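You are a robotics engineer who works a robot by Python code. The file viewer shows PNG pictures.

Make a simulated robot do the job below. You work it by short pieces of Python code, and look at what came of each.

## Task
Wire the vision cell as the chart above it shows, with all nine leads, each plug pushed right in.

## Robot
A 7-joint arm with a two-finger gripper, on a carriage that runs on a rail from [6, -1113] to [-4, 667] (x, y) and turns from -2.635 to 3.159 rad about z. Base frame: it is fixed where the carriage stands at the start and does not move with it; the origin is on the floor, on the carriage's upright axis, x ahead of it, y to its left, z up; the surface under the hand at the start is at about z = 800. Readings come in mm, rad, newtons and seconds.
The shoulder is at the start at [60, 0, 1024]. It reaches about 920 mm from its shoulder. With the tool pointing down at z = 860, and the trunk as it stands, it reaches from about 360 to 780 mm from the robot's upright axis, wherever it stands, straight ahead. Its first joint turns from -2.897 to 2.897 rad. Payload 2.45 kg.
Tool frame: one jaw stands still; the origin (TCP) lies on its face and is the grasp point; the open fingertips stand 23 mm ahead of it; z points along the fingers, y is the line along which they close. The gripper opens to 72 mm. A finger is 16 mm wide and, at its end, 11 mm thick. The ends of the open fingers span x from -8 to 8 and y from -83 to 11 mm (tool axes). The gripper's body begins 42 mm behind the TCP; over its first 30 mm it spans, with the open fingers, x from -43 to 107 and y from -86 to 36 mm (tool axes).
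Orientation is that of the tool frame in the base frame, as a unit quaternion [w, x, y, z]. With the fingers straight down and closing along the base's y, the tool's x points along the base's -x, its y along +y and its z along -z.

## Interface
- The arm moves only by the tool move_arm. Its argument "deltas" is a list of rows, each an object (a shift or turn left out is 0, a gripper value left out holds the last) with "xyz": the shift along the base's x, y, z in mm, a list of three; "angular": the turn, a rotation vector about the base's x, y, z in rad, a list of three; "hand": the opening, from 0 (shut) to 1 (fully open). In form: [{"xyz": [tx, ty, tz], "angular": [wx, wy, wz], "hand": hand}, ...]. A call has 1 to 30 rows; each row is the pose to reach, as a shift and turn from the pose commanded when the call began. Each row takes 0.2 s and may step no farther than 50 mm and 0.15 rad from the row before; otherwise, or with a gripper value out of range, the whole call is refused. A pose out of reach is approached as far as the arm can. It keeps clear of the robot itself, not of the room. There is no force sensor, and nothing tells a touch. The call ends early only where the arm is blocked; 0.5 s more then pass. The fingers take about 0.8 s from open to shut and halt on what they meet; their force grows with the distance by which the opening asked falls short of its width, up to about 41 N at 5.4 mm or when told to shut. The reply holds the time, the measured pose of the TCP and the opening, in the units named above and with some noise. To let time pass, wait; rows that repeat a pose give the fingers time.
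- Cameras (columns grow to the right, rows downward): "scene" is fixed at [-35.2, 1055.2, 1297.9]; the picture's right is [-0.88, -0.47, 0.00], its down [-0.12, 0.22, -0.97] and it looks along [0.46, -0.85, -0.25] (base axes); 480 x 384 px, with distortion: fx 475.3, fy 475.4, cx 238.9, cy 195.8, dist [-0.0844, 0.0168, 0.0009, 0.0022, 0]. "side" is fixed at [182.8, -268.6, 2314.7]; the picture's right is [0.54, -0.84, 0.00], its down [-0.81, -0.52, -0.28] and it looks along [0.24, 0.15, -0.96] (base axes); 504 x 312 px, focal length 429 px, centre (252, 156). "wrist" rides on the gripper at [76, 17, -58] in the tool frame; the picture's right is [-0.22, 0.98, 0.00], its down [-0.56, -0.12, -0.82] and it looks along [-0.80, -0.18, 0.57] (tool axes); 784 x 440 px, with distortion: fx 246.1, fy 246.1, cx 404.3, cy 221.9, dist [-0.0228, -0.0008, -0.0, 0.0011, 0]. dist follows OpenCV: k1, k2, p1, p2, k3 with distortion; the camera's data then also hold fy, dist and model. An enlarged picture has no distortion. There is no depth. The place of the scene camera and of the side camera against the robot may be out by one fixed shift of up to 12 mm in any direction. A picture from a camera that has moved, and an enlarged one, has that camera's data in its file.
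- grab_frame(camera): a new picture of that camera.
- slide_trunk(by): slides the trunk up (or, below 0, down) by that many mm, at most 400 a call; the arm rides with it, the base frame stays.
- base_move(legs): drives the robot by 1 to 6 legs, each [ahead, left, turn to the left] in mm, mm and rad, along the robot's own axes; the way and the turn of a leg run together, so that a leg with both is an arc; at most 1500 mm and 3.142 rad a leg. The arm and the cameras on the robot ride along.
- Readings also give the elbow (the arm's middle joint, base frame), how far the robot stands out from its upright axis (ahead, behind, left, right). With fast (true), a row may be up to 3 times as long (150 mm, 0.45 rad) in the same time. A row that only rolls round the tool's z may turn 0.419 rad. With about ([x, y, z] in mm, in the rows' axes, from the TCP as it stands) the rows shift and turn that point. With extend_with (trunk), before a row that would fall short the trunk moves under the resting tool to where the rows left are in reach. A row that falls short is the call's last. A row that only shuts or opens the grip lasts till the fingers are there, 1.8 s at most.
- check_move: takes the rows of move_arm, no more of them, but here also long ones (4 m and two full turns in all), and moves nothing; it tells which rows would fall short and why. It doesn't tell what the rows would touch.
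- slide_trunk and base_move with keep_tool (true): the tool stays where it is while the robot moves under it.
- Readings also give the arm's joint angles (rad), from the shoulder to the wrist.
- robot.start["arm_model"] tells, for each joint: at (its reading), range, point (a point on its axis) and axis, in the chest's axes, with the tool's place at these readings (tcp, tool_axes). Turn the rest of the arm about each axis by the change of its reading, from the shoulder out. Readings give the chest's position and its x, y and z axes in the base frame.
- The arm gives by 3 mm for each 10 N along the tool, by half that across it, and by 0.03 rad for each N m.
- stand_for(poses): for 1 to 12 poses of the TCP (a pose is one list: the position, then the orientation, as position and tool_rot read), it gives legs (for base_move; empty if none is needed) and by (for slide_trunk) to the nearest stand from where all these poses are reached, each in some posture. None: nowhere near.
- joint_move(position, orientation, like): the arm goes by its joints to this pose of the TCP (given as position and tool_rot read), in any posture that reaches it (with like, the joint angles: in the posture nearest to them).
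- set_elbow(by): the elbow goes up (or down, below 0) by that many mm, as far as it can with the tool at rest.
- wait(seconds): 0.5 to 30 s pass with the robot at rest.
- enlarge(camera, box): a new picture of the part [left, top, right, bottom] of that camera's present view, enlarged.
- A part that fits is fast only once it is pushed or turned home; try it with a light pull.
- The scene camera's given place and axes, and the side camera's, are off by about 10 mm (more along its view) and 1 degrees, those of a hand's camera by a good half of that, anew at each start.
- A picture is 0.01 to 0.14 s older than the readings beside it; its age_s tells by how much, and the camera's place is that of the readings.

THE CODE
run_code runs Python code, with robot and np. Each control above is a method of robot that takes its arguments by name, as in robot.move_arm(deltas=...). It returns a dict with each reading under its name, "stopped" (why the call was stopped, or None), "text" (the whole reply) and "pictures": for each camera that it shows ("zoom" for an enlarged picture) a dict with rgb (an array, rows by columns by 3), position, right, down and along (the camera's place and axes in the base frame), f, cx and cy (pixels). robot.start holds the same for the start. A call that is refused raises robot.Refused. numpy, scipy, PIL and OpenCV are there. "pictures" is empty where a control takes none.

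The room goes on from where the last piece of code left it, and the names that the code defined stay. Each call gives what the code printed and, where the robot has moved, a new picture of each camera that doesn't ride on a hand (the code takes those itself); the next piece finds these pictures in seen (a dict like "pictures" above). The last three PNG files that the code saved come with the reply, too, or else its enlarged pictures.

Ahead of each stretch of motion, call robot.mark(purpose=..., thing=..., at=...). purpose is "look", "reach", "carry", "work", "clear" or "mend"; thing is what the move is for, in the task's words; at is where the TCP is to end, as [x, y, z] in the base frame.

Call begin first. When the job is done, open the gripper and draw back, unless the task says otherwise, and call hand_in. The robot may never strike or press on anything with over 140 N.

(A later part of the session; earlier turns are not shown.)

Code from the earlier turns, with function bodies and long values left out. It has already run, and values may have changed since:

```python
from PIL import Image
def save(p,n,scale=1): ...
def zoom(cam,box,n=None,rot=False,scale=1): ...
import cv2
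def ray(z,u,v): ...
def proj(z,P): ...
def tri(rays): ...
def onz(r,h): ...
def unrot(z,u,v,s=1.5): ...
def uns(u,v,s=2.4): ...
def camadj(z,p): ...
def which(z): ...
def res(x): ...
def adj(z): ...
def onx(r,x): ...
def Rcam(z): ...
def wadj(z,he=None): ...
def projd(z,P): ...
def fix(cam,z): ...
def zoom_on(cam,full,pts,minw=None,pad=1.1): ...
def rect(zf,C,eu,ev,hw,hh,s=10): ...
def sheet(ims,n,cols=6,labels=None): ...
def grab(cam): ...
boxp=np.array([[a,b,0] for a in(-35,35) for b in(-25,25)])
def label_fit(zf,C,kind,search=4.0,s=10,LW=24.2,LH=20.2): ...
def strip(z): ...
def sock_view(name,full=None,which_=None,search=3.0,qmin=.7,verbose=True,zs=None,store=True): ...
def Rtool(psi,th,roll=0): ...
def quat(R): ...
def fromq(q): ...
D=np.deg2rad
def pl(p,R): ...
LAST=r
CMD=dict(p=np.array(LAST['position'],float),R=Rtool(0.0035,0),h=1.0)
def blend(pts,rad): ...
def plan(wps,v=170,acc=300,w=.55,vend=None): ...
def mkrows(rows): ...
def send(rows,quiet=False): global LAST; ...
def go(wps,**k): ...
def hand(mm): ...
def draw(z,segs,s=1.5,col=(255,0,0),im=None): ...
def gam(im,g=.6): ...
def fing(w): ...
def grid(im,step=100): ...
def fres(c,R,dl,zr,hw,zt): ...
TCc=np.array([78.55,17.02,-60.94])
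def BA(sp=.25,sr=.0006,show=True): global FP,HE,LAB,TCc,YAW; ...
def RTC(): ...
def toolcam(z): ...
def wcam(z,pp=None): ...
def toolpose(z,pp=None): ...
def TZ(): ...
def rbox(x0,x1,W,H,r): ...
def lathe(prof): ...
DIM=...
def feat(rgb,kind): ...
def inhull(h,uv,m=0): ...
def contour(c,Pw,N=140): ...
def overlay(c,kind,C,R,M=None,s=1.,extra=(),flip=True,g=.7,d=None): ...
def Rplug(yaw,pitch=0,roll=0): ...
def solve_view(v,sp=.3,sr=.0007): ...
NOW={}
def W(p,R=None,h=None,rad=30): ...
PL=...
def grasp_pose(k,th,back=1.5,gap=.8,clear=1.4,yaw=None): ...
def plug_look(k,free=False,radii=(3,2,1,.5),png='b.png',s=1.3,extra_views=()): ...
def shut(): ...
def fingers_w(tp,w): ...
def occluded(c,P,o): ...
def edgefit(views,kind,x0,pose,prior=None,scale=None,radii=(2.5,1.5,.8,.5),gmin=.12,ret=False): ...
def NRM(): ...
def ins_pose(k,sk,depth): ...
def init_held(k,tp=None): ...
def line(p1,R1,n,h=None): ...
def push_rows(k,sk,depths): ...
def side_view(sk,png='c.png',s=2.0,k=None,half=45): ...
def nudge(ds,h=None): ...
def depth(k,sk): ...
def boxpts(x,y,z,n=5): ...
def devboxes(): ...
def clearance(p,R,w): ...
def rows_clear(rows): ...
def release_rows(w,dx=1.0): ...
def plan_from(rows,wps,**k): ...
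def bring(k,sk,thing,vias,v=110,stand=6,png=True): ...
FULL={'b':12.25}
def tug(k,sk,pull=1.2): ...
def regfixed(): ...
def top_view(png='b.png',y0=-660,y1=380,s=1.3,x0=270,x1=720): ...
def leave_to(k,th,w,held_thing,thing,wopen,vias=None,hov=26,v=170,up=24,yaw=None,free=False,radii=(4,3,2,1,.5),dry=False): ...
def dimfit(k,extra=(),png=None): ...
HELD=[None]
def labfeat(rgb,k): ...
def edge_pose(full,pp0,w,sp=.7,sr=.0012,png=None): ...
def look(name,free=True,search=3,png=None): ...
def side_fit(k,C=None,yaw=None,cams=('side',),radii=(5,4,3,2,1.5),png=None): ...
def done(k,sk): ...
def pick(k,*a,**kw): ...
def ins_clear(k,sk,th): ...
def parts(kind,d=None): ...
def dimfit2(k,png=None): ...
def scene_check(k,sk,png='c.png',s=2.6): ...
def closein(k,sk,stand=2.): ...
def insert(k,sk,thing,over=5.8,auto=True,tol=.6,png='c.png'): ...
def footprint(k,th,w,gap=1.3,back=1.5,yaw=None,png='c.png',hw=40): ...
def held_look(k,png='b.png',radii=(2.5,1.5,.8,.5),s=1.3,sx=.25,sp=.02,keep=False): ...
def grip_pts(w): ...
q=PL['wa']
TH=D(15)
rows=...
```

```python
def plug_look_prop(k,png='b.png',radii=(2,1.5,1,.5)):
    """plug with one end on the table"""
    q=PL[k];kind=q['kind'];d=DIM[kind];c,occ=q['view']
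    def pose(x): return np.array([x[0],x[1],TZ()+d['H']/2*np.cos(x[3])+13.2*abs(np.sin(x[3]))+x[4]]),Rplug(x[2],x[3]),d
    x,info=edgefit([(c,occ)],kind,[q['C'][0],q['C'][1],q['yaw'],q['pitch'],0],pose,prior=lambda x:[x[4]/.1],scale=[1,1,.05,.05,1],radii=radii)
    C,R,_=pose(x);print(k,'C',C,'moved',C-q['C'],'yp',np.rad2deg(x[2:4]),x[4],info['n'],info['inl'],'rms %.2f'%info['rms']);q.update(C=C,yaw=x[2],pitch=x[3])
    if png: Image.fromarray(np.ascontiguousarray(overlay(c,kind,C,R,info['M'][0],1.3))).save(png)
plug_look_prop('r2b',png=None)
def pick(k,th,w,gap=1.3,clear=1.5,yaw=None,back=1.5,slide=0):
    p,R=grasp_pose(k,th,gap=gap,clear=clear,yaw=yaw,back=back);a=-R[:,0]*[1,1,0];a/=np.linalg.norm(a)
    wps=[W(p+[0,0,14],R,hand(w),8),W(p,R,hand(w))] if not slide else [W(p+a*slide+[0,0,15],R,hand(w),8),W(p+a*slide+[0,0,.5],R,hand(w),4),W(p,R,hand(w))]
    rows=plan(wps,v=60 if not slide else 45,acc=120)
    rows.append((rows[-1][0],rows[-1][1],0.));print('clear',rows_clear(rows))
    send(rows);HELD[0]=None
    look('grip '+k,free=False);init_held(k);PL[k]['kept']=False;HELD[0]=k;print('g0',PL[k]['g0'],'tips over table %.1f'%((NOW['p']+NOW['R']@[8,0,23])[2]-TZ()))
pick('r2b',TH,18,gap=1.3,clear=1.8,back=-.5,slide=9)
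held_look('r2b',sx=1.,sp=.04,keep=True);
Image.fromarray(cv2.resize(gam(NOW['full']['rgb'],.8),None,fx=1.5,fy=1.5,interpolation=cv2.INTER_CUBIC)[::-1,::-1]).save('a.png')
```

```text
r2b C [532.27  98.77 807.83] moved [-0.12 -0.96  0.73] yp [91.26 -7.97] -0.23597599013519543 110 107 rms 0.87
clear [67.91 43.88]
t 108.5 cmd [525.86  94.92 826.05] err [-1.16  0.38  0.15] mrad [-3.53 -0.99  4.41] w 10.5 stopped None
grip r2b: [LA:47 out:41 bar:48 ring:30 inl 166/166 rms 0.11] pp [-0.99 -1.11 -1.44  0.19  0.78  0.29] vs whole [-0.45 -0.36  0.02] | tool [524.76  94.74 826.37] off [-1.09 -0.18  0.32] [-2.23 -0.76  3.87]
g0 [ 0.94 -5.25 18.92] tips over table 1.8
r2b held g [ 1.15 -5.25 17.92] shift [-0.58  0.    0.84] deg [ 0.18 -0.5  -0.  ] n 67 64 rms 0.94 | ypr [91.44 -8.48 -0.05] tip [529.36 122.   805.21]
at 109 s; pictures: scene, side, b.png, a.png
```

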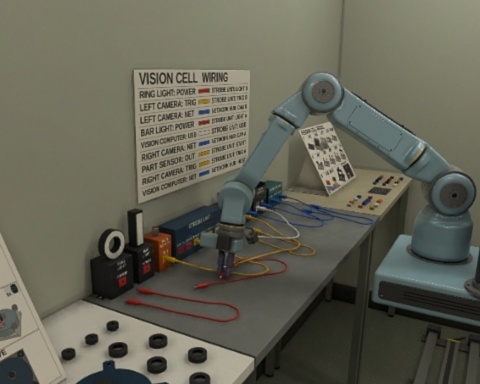

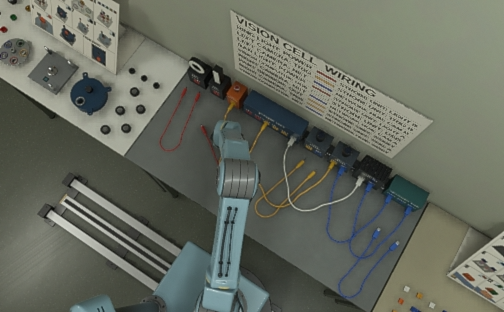

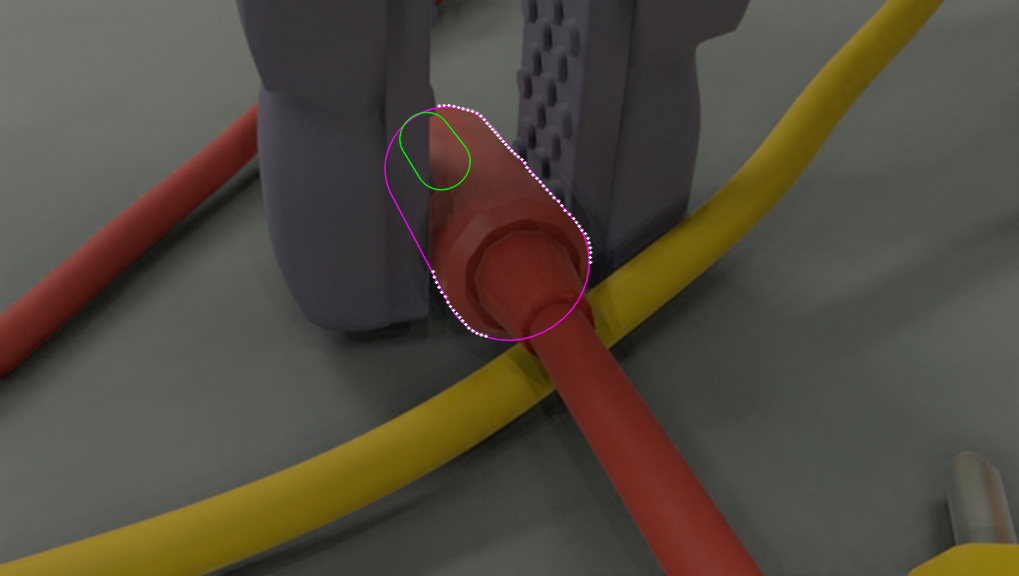

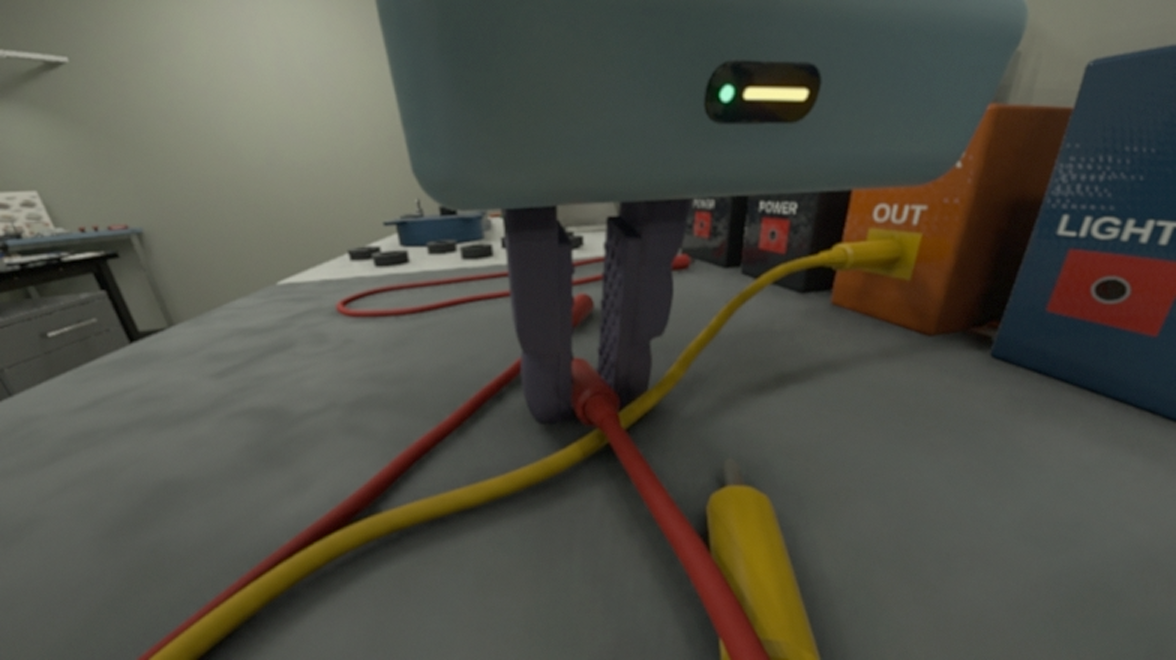

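```python
bring('r2b','LA','red lead to STROBE UNIT: LIGHT A',lambda p,R:[(CMD['p']+[2,-4,48],Rtool(D(86),D(18)),None,28),W([608,42,872],Rtool(D(42),D(22)),None,35)],v=120,stand=4.5)
scene_check('r2b','LA');
```

```text
20 clear [17.51 46.84]
t 112.9 cmd [648.7   76.19 848.89] err [-0.6   1.61  1.41] mrad [-0.44 -0.72  5.25] w 10.5 stopped None
pre LA: [LA:3 out:37 LB:24 START:34 bar:56 TA:35 TB:56 SUSB:39 LT:34 inl 318/318 rms 0.12] pp [ 0.86 -0.6   0.03 -0.12  0.01 -0.88] vs whole [ 0.02 -0.    0.  ] | tool [647.34  76.21 849.71] off [-1.35  0.02  0.82] [-0.67 -1.54  3.92]
r2b held g [ 1.21 -5.36 18.02] shift [-0.3  -0.11  0.09] deg [ 0.15 -0.07 -0.  ] n 51 48 rms 0.98 | ypr [ 0.25  0.18 -0.28] tip [677.35  70.88 832.77]
tip - socket [-5.05  0.56  0.47]
scene shift [[1.5, 0.7]] px/mm 2.17
at 113 s; pictures: scene, side, a.png, b.png, c.png
```

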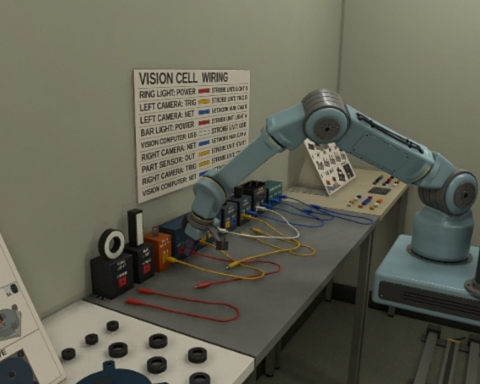

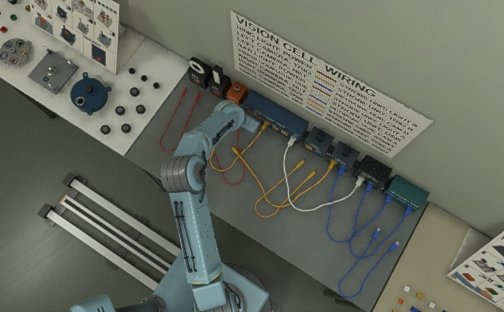

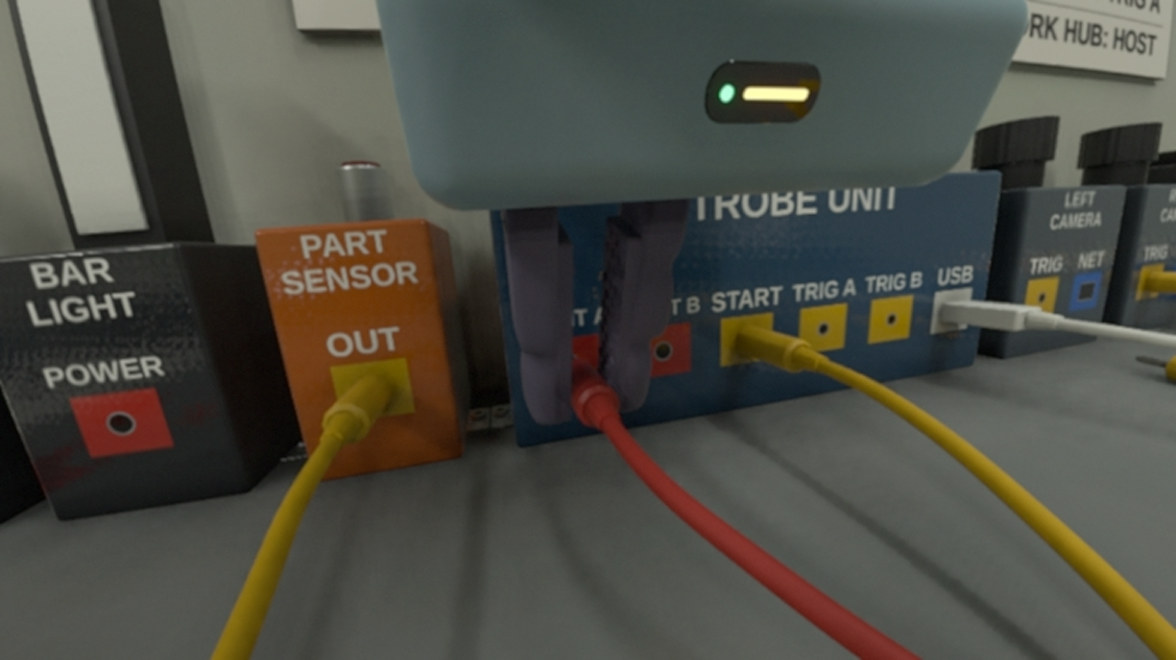

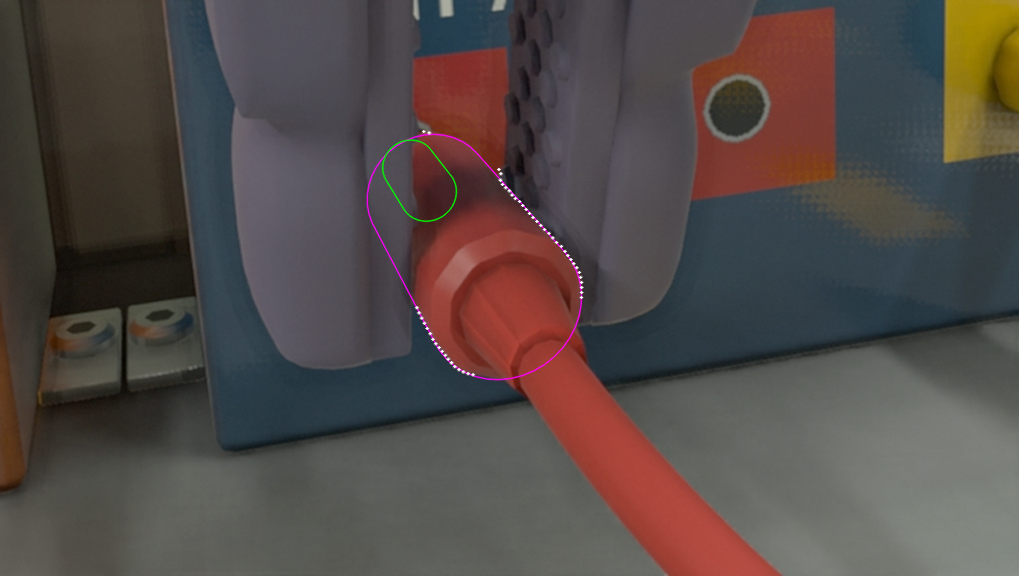

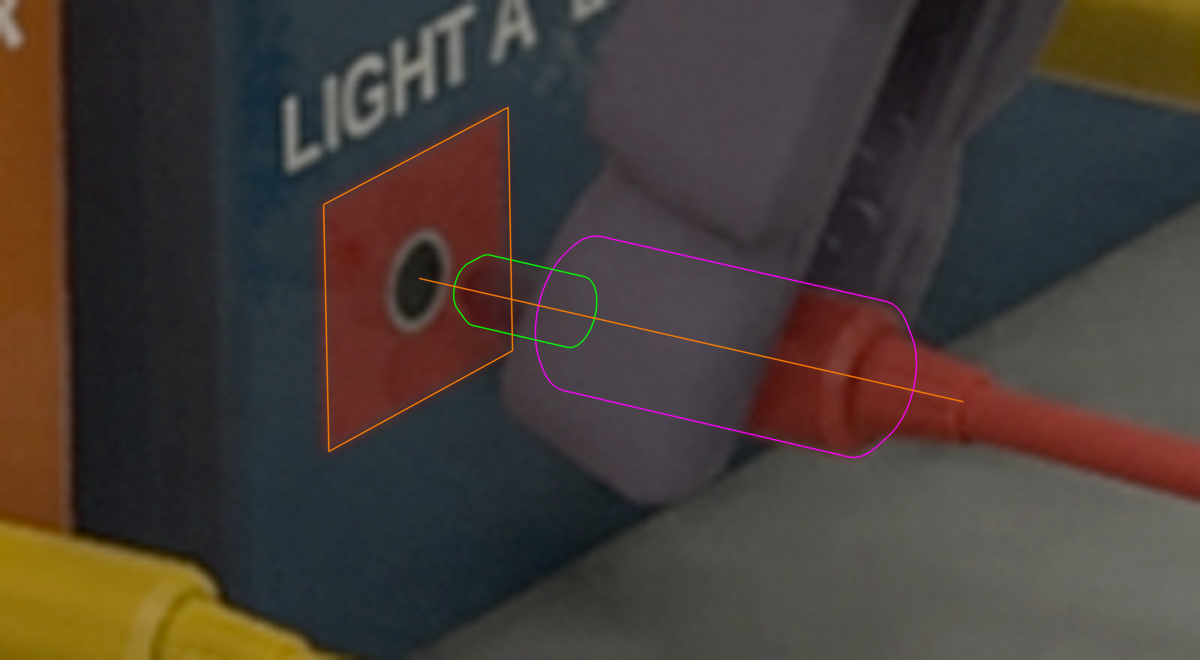

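```python
print(clearance(*ins_pose('r2b','LA',10.2),10.5))
insert('r2b','LA','red plug into STROBE UNIT: LIGHT A',over=5.2,auto=False)
held_look('r2b',sx=1);
```

```text
(np.float64(3.3462730754355334), np.float64(53.25189614892497))
t 114.8 cmd [668.99  75.6  848.54] err [-5.79  1.2   0.26] mrad [ 1.7  12.22  0.19] w 10.5 stopped None
in LA: [LA:3 out:37 LB:34 START:34 bar:56 TA:36 TB:56 SUSB:38 LT:34 inl 328/328 rms 0.16] pp [ 0.46 -1.82  0.51 -1.42 -0.21  1.08] vs whole [-0.02 -0.13 -0.  ] | tool [662.61  75.63 849.46] off [-6.39  0.02  0.92] [ 1.52 10.65 -0.19]
depth 10.24 lat -0.00 up -0.33 give [-5.03  0.01  0.1 ]
NOT PULLED
r2b held g [ 1.63 -5.21 17.6 ] shift [-0.85  0.04  0.31] deg [ 0.04 -0.05 -0.  ] n 48 46 rms 0.98 | ypr [-0.07 -0.68  0.12] tip [691.78  70.41 832.26]
at 115 s; pictures: scene, side, c.png, b.png
```

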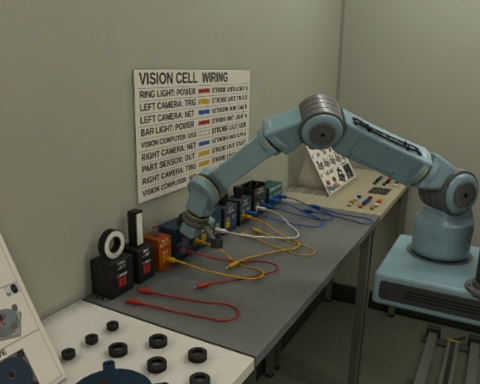

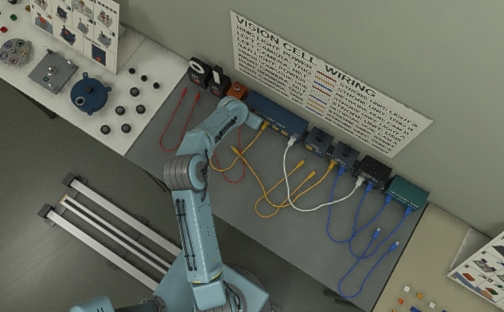

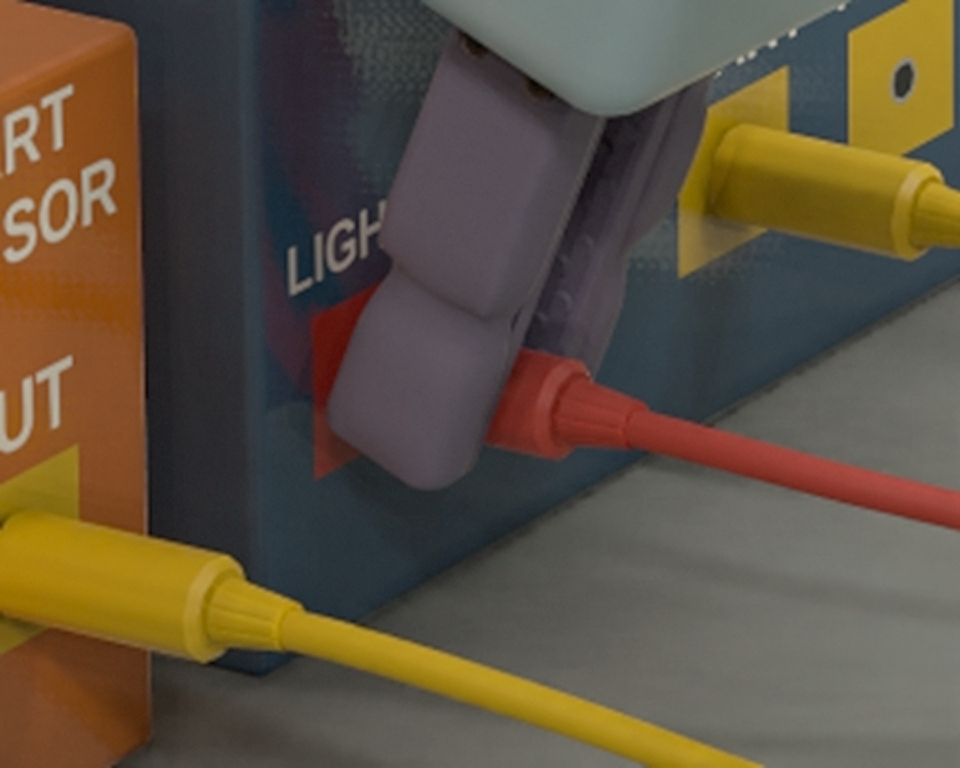

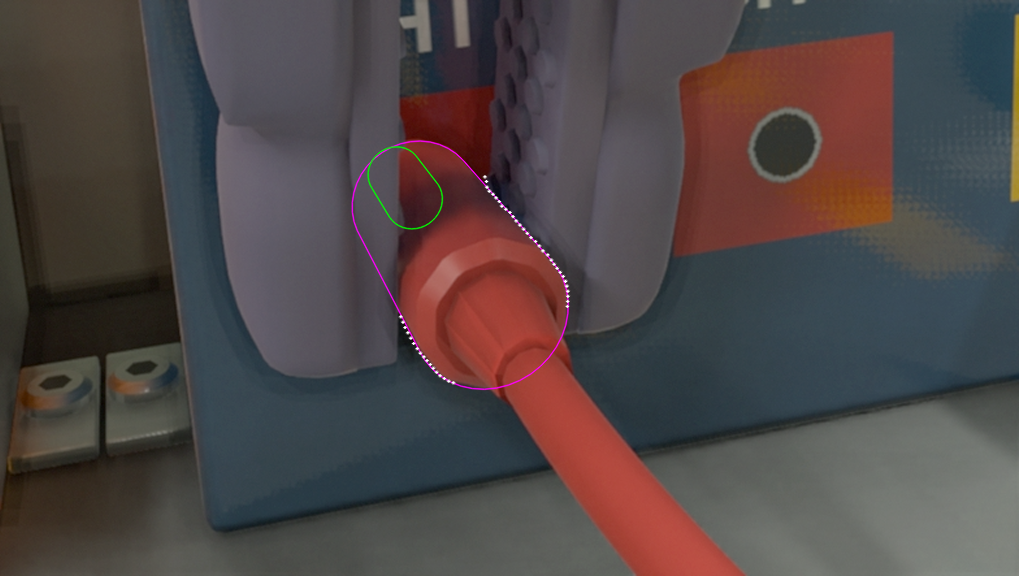

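```python
FULL['r']=10.
tug('r2b','LA',1.1)
top_view('b.png',y0=-200,y1=240,s=3,x0=400,x1=700)
z=zoom('scene',[170,228,290,300],'a.png',False,2.6)
```

```text
t 115.4 cmd [662.86  75.57 848.54] err [0.14 1.13 0.06] mrad [2.86 2.02 4.51] w 10.5 stopped None
pull LA: [LA:3 out:37 LB:34 START:35 bar:56 TA:36 TB:56 SUSB:38 LT:34 inl 329/329 rms 0.15] pp [ 0.88 -0.15 -0.59 -0.29  0.49 -2.26] vs whole [0.04 0.03 0.01] | tool [662.46  75.54 849.31] off [-0.4  -0.03  0.77] [2.27 3.27 2.51]
depth 10.23 lat 0.00 up -0.26 give [ 0.95 -0.05 -0.05]
HOLDS -0.0
at 115 s; pictures: scene, side, b.png, a.png
```

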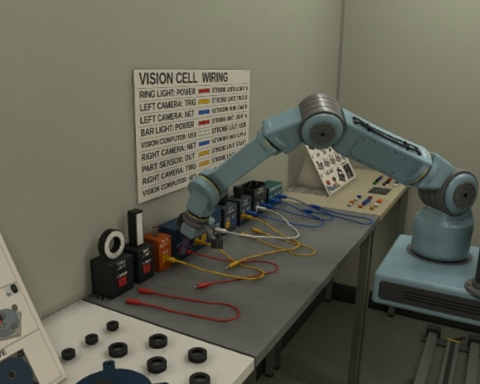

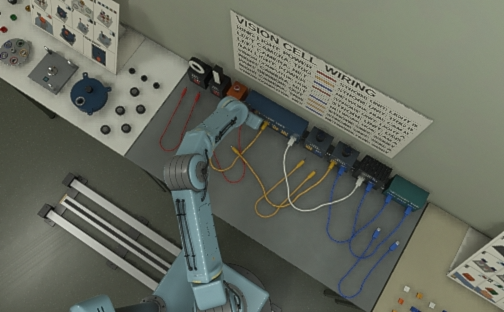

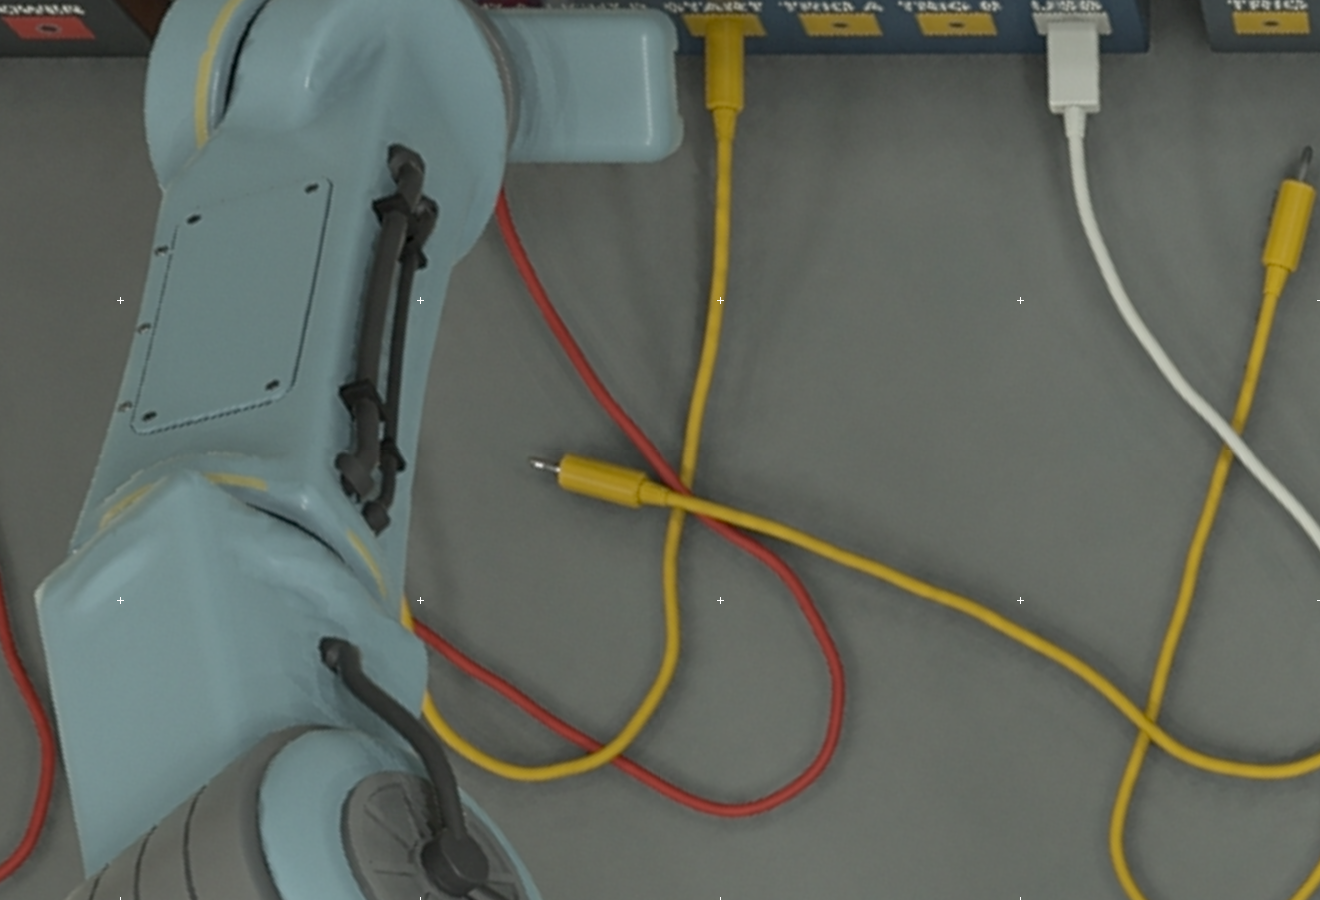

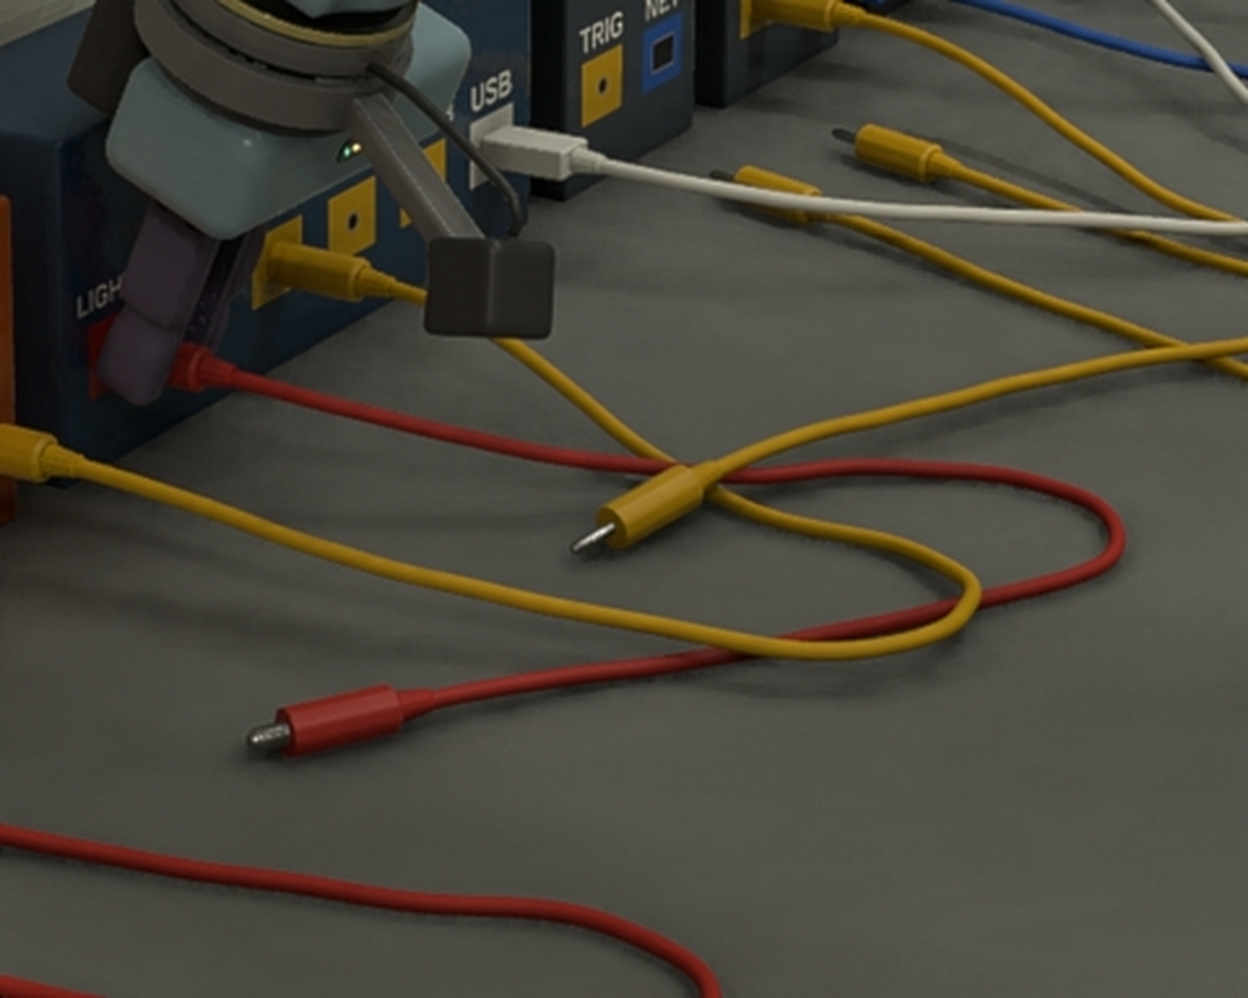

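```python
def fixed_fit5(k,C,yaw,pitch,png=None):
    q=PL[k];kind=q['kind'];d=DIM[kind];C0=np.array([C[0],C[1],TZ()+8]);vs=[(adj(zoom_on(cam,grab(cam),C0+boxp)),[]) for cam in('side','scene')]
    def pose(x): return np.array([x[0],x[1],TZ()+d['H']/2*np.cos(x[3])+13.2*abs(np.sin(x[3]))+x[4]]),Rplug(x[2],x[3]),d
    x,info=edgefit(vs,kind,[C[0],C[1],D(yaw),D(pitch),0],pose,prior=lambda x:[x[4]/.7],scale=[1,1,.05,.05,1],radii=(4,3,2,1.5),gmin=.06)
    C,R,_=pose(x);print(k,C,np.rad2deg(x[2:4]),x[4],info['n'],info['inl'],'%.2f'%info['rms']);q.update(C=C,yaw=x[2],pitch=x[3],roll=0)
    if png: sheet([overlay(v[0],kind,C,R,None,1.5,flip=False) for v in vs],png,2)
fixed_fit5('y2a',(540,37),76,-12)
done('r2b','LA');TH=D(10)
leave_to('y2a',TH,18,'red plug in STROBE UNIT: LIGHT A','other plug of the yellow lead, for STROBE UNIT: TRIG A',17,v=150,up=24,free=True)
plug_look_prop('y2a')
footprint('y2a',TH,18,gap=1.2,back=0)
```

```text
y2a [539.11  38.11 807.33] [73.57 -9.03] -0.9619352945049382 241 222 0.80
20 clear [ 3.47 53.25]
t 120.2 cmd [531.53  33.61 850.92] err [0.27 1.59 0.08] mrad [1.22 2.11 2.03] w 17.6 stopped None
hover y2a: [TA:53 START:38 LB:56 LA:38 bar:18 inl 203/203 rms 0.14] pp [-1.3  -1.97 -1.29 -0.06  0.9  -0.24] vs whole [ 0.17 -0.05 -0.  ] | tool [531.69  34.2  851.08] off [0.16 0.59 0.16] [1.1  2.18 1.14]
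y2a C [539.61  38.78 807.74] moved [0.5  0.67 0.4 ] ypr [74.09 -7.82 -0.  ] n 101 101 rms 0.63
y2a C [539.46  38.53 808.  ] moved [-0.14 -0.24  0.26] yp [74.06 -7.99] -0.07389440845269492 101 101 rms 0.66
at 120 s; pictures: scene, side, a.png, b.png, c.png
```

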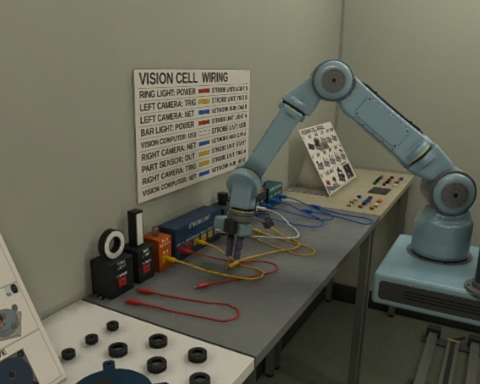

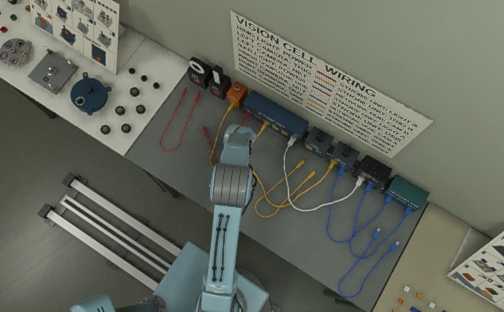

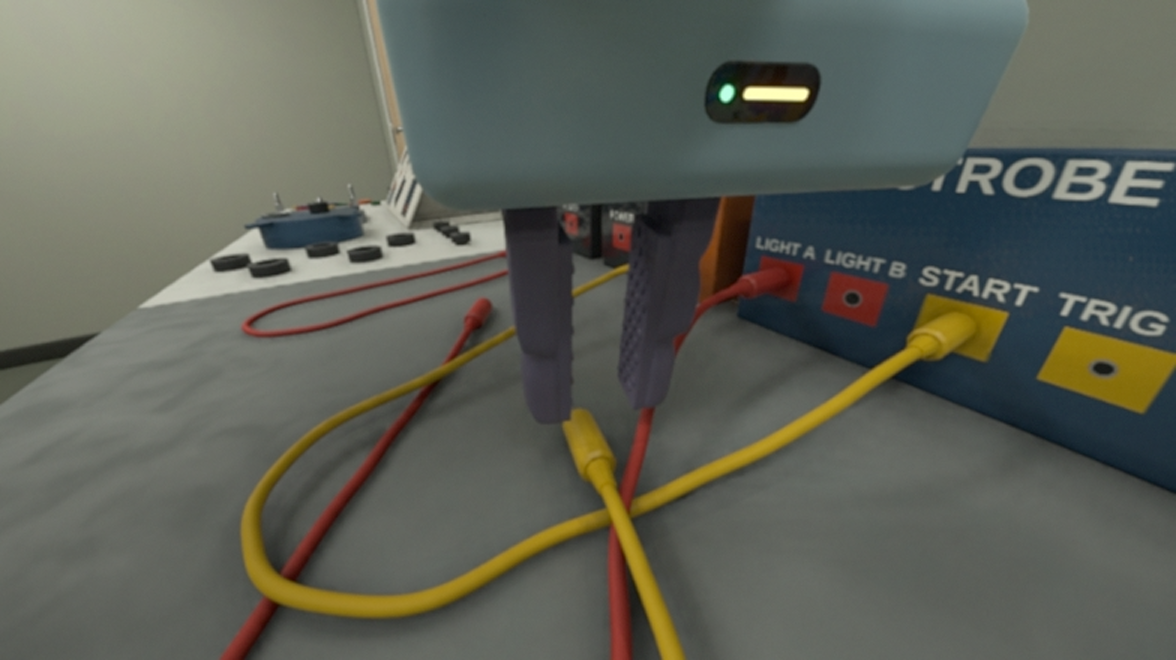

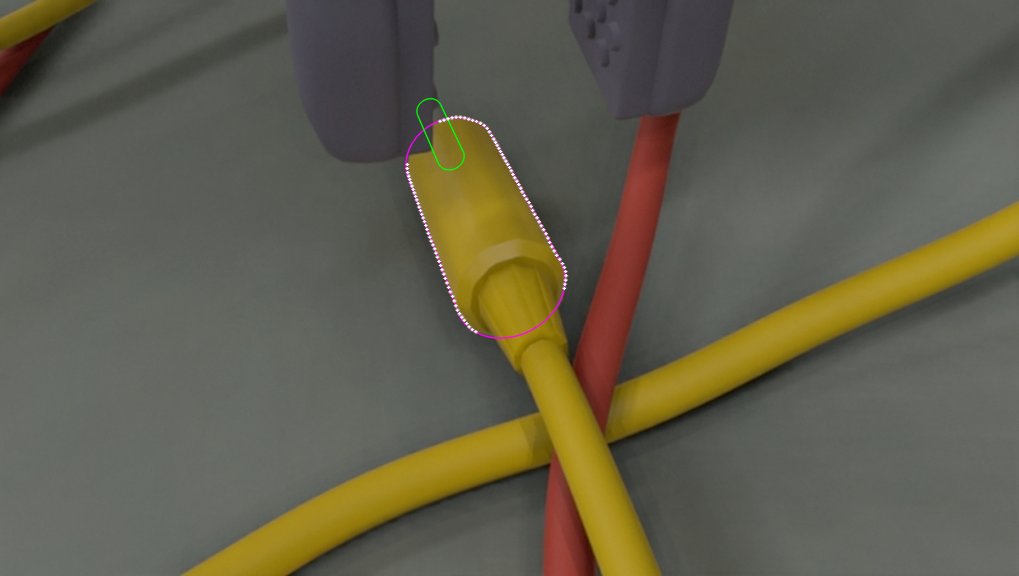

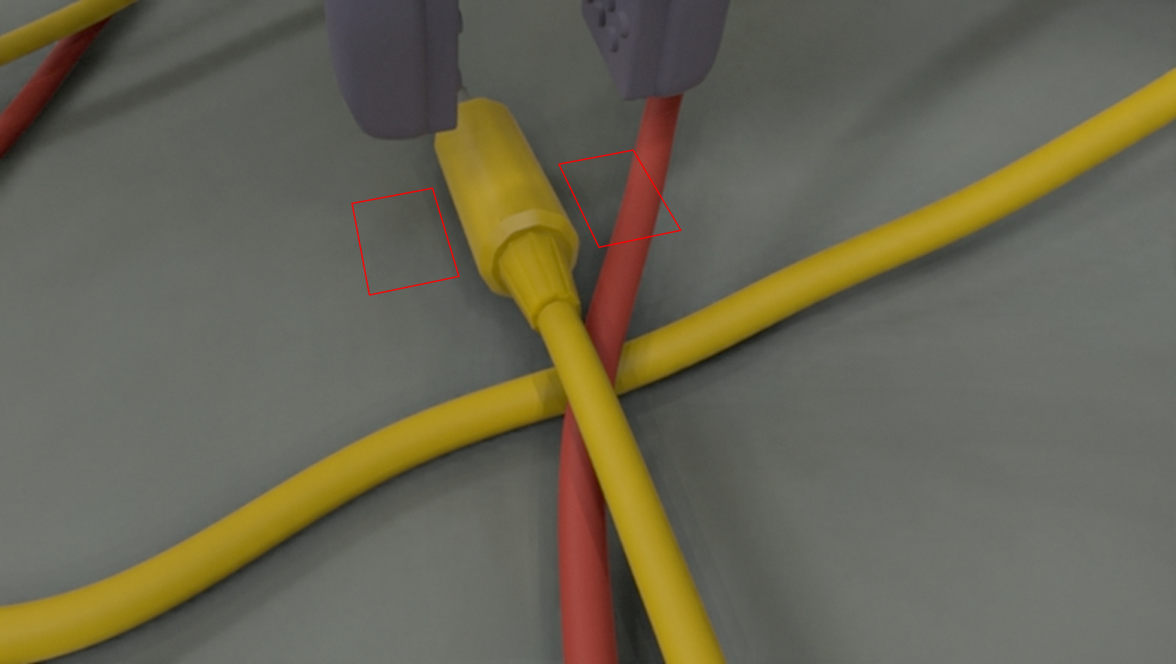

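```python
TH=D(12)
pick('y2a',TH,17.5,gap=1.5,clear=2.0,back=-.5,slide=19)
held_look('y2a',sx=1.5,sp=.05,radii=(3.5,2.5,1.5,.8,.5));
Image.fromarray(cv2.resize(gam(NOW['full']['rgb'],.8),None,fx=1.5,fy=1.5,interpolation=cv2.INTER_CUBIC)[::-1,::-1]).save('a.png')
z=zoom_on('scene',grab('scene'),PL['y2a']['C']+boxp,minw=45);Image.fromarray(cv2.resize(gam(z['rgb'],.7),None,fx=2,fy=2,interpolation=cv2.INTER_CUBIC)).save('c.png')
```

```text
clear [60.12 48.95]
t 122.8 cmd [531.15  36.71 826.29] err [-0.95  1.99  0.31] mrad [0.63 2.95 1.21] w 10.0 stopped None
grip y2a: [START:37 LB:56 LA:39 out:20 inl 152/152 rms 0.14] pp [-1.28 -1.72 -0.35 -0.45  0.32 -0.19] vs whole [-1.03 -0.48  0.21] | tool [530.9   37.03 826.44] off [-0.25  0.32  0.14] [ 2.4   3.48 -0.57]
g0 [ 0.12 -5.   18.81] tips over table 2.0
y2a held g [ 4.85 -4.99 17.54] shift [-4.88  0.01 -0.43] deg [0.   1.58 0.  ] n 72 70 rms 0.94 | ypr [73.98 -6.41  0.09] tip [543.05  61.36 805.13]
at 123 s; pictures: scene, side, b.png, a.png, c.png
```

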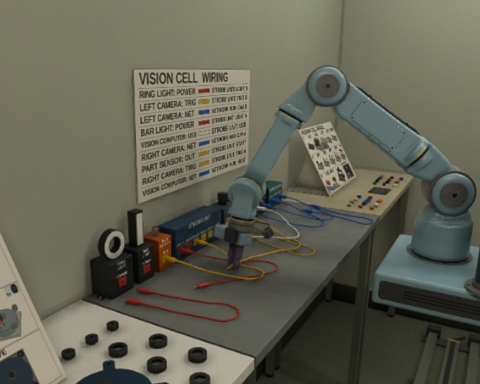

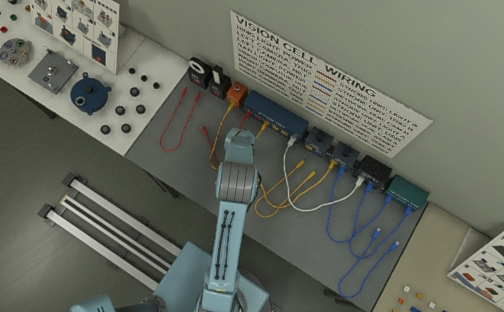

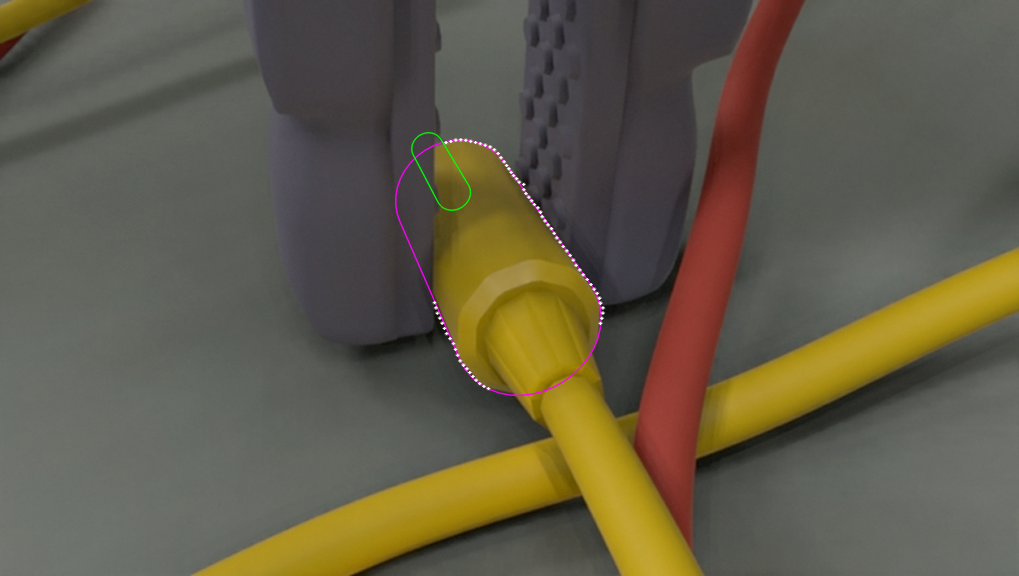

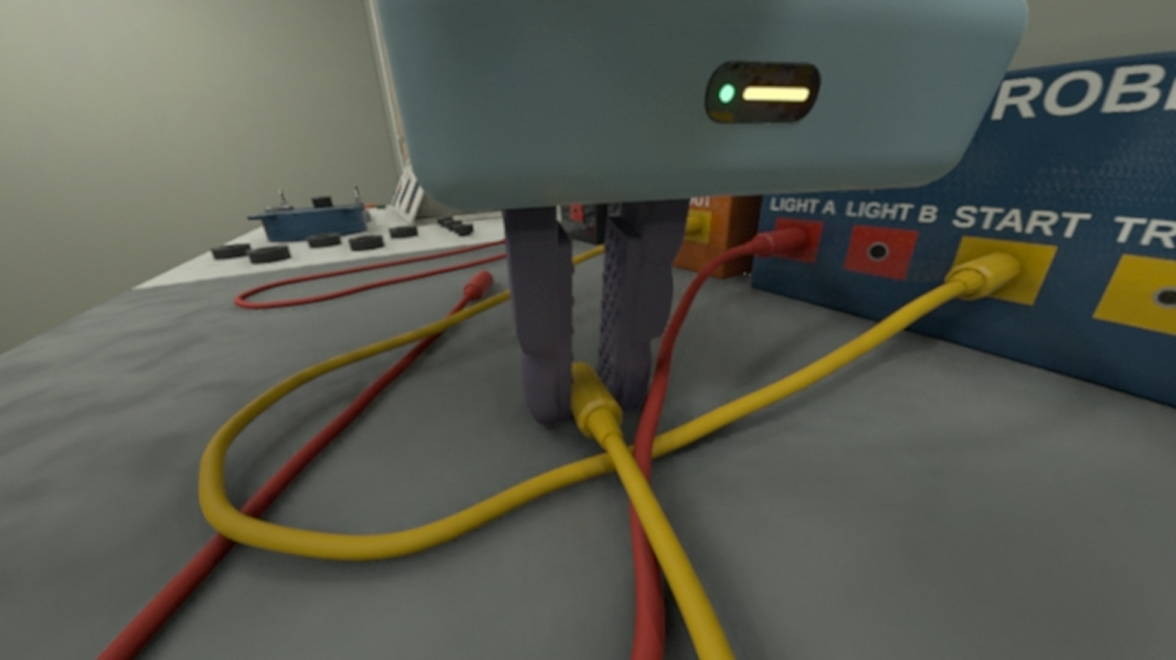

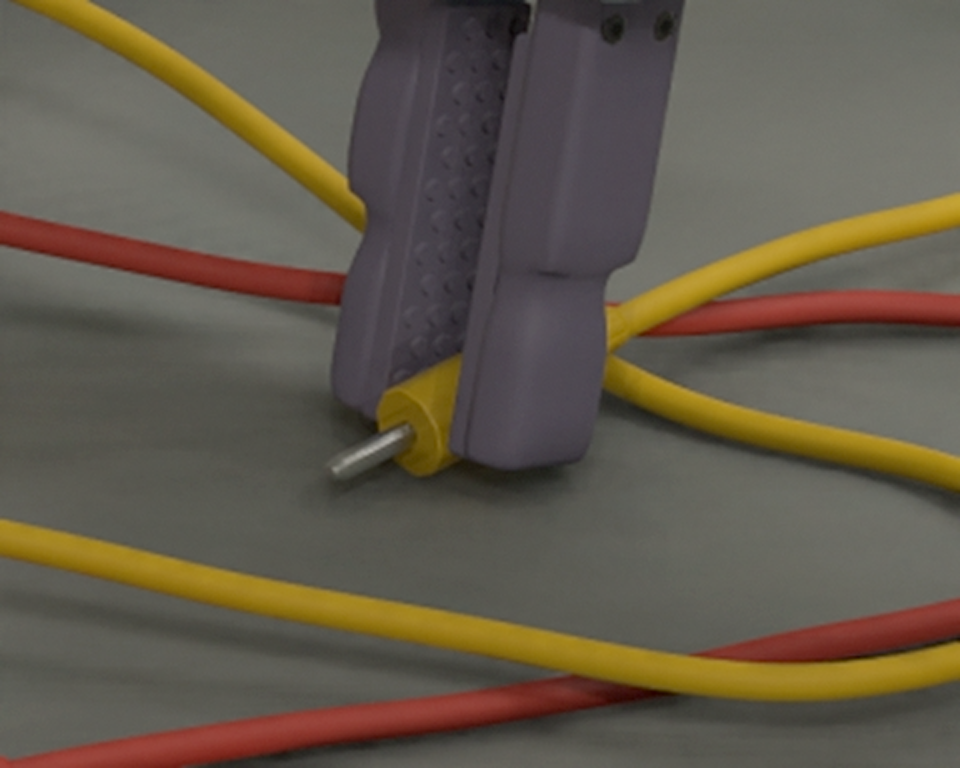

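```python
robot.mark(purpose='mend',thing='grip on the yellow plug for STROBE UNIT: TRIG A',at=list(map(float,NOW['p']-np.array([np.cos(D(74)),np.sin(D(74)),0])*5)))
q=PL['y2a'];a=np.array([np.cos(D(74)),np.sin(D(74)),0]);R=CMD['R'].copy();p=CMD['p'].copy();yv=R[:,1]
q['C']=q['C']+q['Rw'][:,0]*.7;q['yaw']=D(74);q['pitch']=D(-6.6)
send([(p+yv*.6,R,hand(15)),(p+yv*1.6-a*1.5,R,hand(15)),(p+yv*1.6-a*4,R,hand(15)),(p+yv*1.4-a*5,R,hand(15)),(p+yv*1.4-a*5,R,0.)])
HELD[0]=None;look('regrip y2a',free=False);init_held('y2a');HELD[0]='y2a';print(q['g0'])
held_look('y2a',sx=1.5,sp=.05,radii=(3.5,2.5,1.5,.8,.5));
z=zoom_on('scene',grab('scene'),PL['y2a']['C']+boxp,minw=45);Image.fromarray(cv2.resize(gam(z['rgb'],.7),None,fx=2,fy=2,interpolation=cv2.INTER_CUBIC)).save('c.png')
```

```text
t 124.7 cmd [528.43  32.29 826.29] err [-0.43  2.31  0.01] mrad [0.63 2.95 1.21] w 10.0 stopped None
regrip y2a: [TA:34 START:37 LB:56 LA:36 out:18 inl 181/181 rms 0.15] pp [-2.33 -1.89  0.    0.88  0.23 -0.31] vs whole [-1.86 -0.84  0.27] | tool [527.77  33.08 826.36] off [-0.65  0.79  0.07] [2.16 3.79 0.19]
[-0.38 -5.   18.66]
y2a held g [ 1.37 -4.94 18.66] shift [-1.66  0.06 -0.56] deg [0.04 1.97 0.  ] n 67 67 rms 0.99 | ypr [74.05 -4.63  0.11] tip [540.86  61.02 805.56]
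at 125 s; pictures: scene, side, b.png, c.png
```

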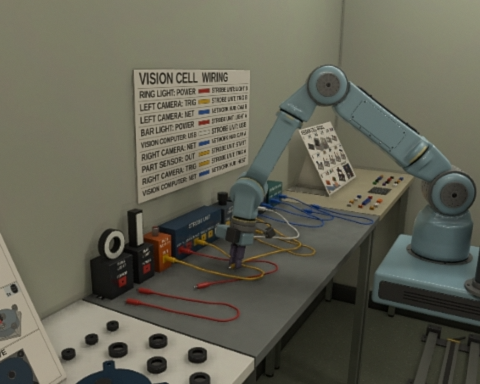

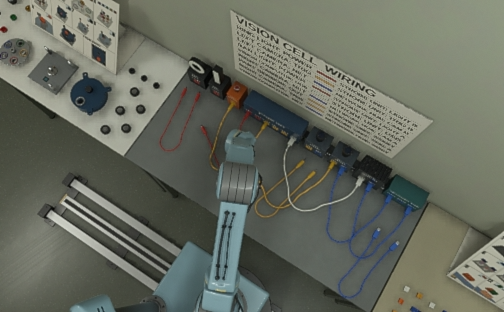

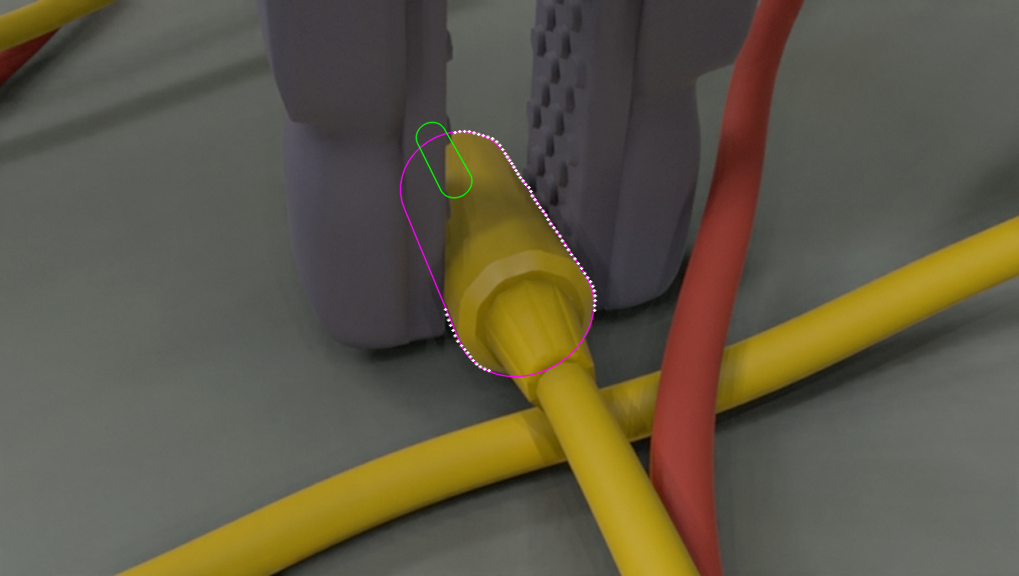

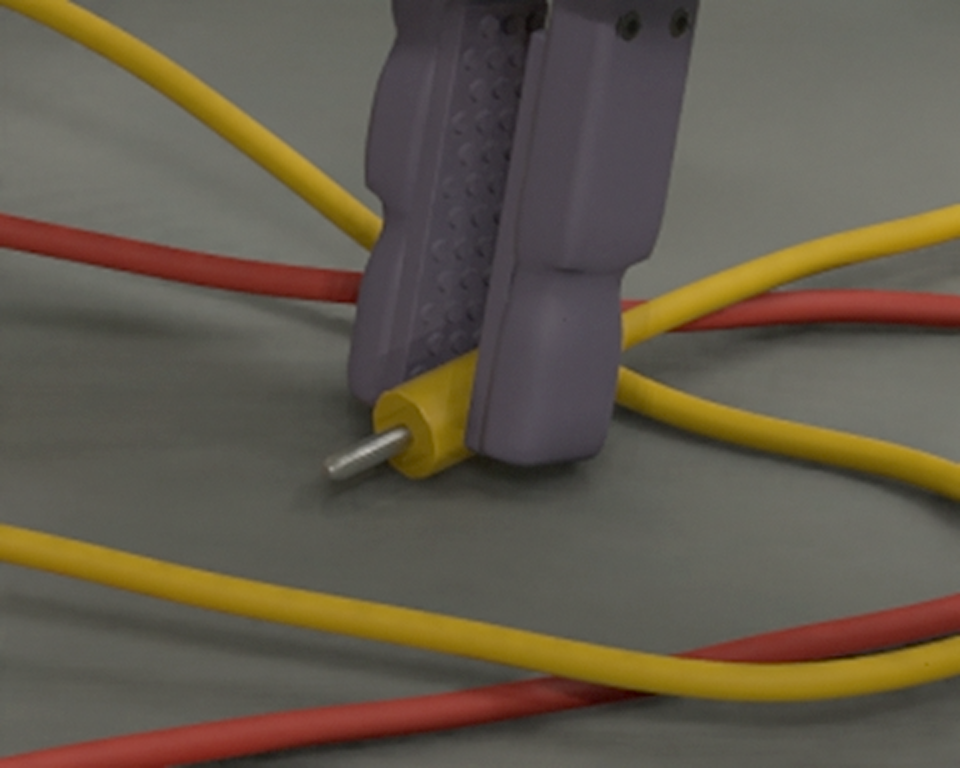

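```python
q=PL['y2a'];v=TCc-q['g'];v/=np.linalg.norm(v);q['g0']=q['g']-v*.7;q['Rg0']=q['Rg']@Rplug(0,D(.3),0);q['g0'][1]=-5;q['kept']=True;q['g']=q['g0'].copy();q['Rg']=q['Rg0'].copy()
bring('y2a','TA','yellow lead to STROBE UNIT: TRIG A',lambda p,R:[(CMD['p']+[3,-4,44],Rtool(D(68),D(13)),None,28),W([605,-28,872],Rtool(D(28),D(16)),None,32)],v=120,stand=4.5)
scene_check('y2a','TA');
```

```text
17 clear [13.82 52.1 ]
t 128.6 cmd [645.72 -39.29 850.76] err [-0.72  0.89  1.24] mrad [-3.7  -3.41  2.37] w 10.0 stopped None
pre TA: [START:40 TA:3 LB:56 TB:19 LA:38 SUSB:34 out:27 LT:56 LN:56 inl 329/329 rms 0.20] pp [ 0.33 -0.01  0.46 -1.16 -0.56 -1.89] vs whole [ 0.22  0.28 -0.14] | tool [644.47 -38.99 852.03] off [-1.25  0.31  1.27] [ 0.19 -0.27  3.8 ]
y2a held g [ 1.16 -5.11 18.9 ] shift [-0.33 -0.11  0.16] deg [ 0.16 -0.11  0.  ] n 54 48 rms 1.27 | ypr [ 0.59  0.03 -0.05] tip [676.76 -43.8  833.59]
tip - socket [-6.18 -0.27  1.3 ]
scene shift [] px/mm 2.02
at 129 s; pictures: scene, side, a.png, b.png, c.png
```

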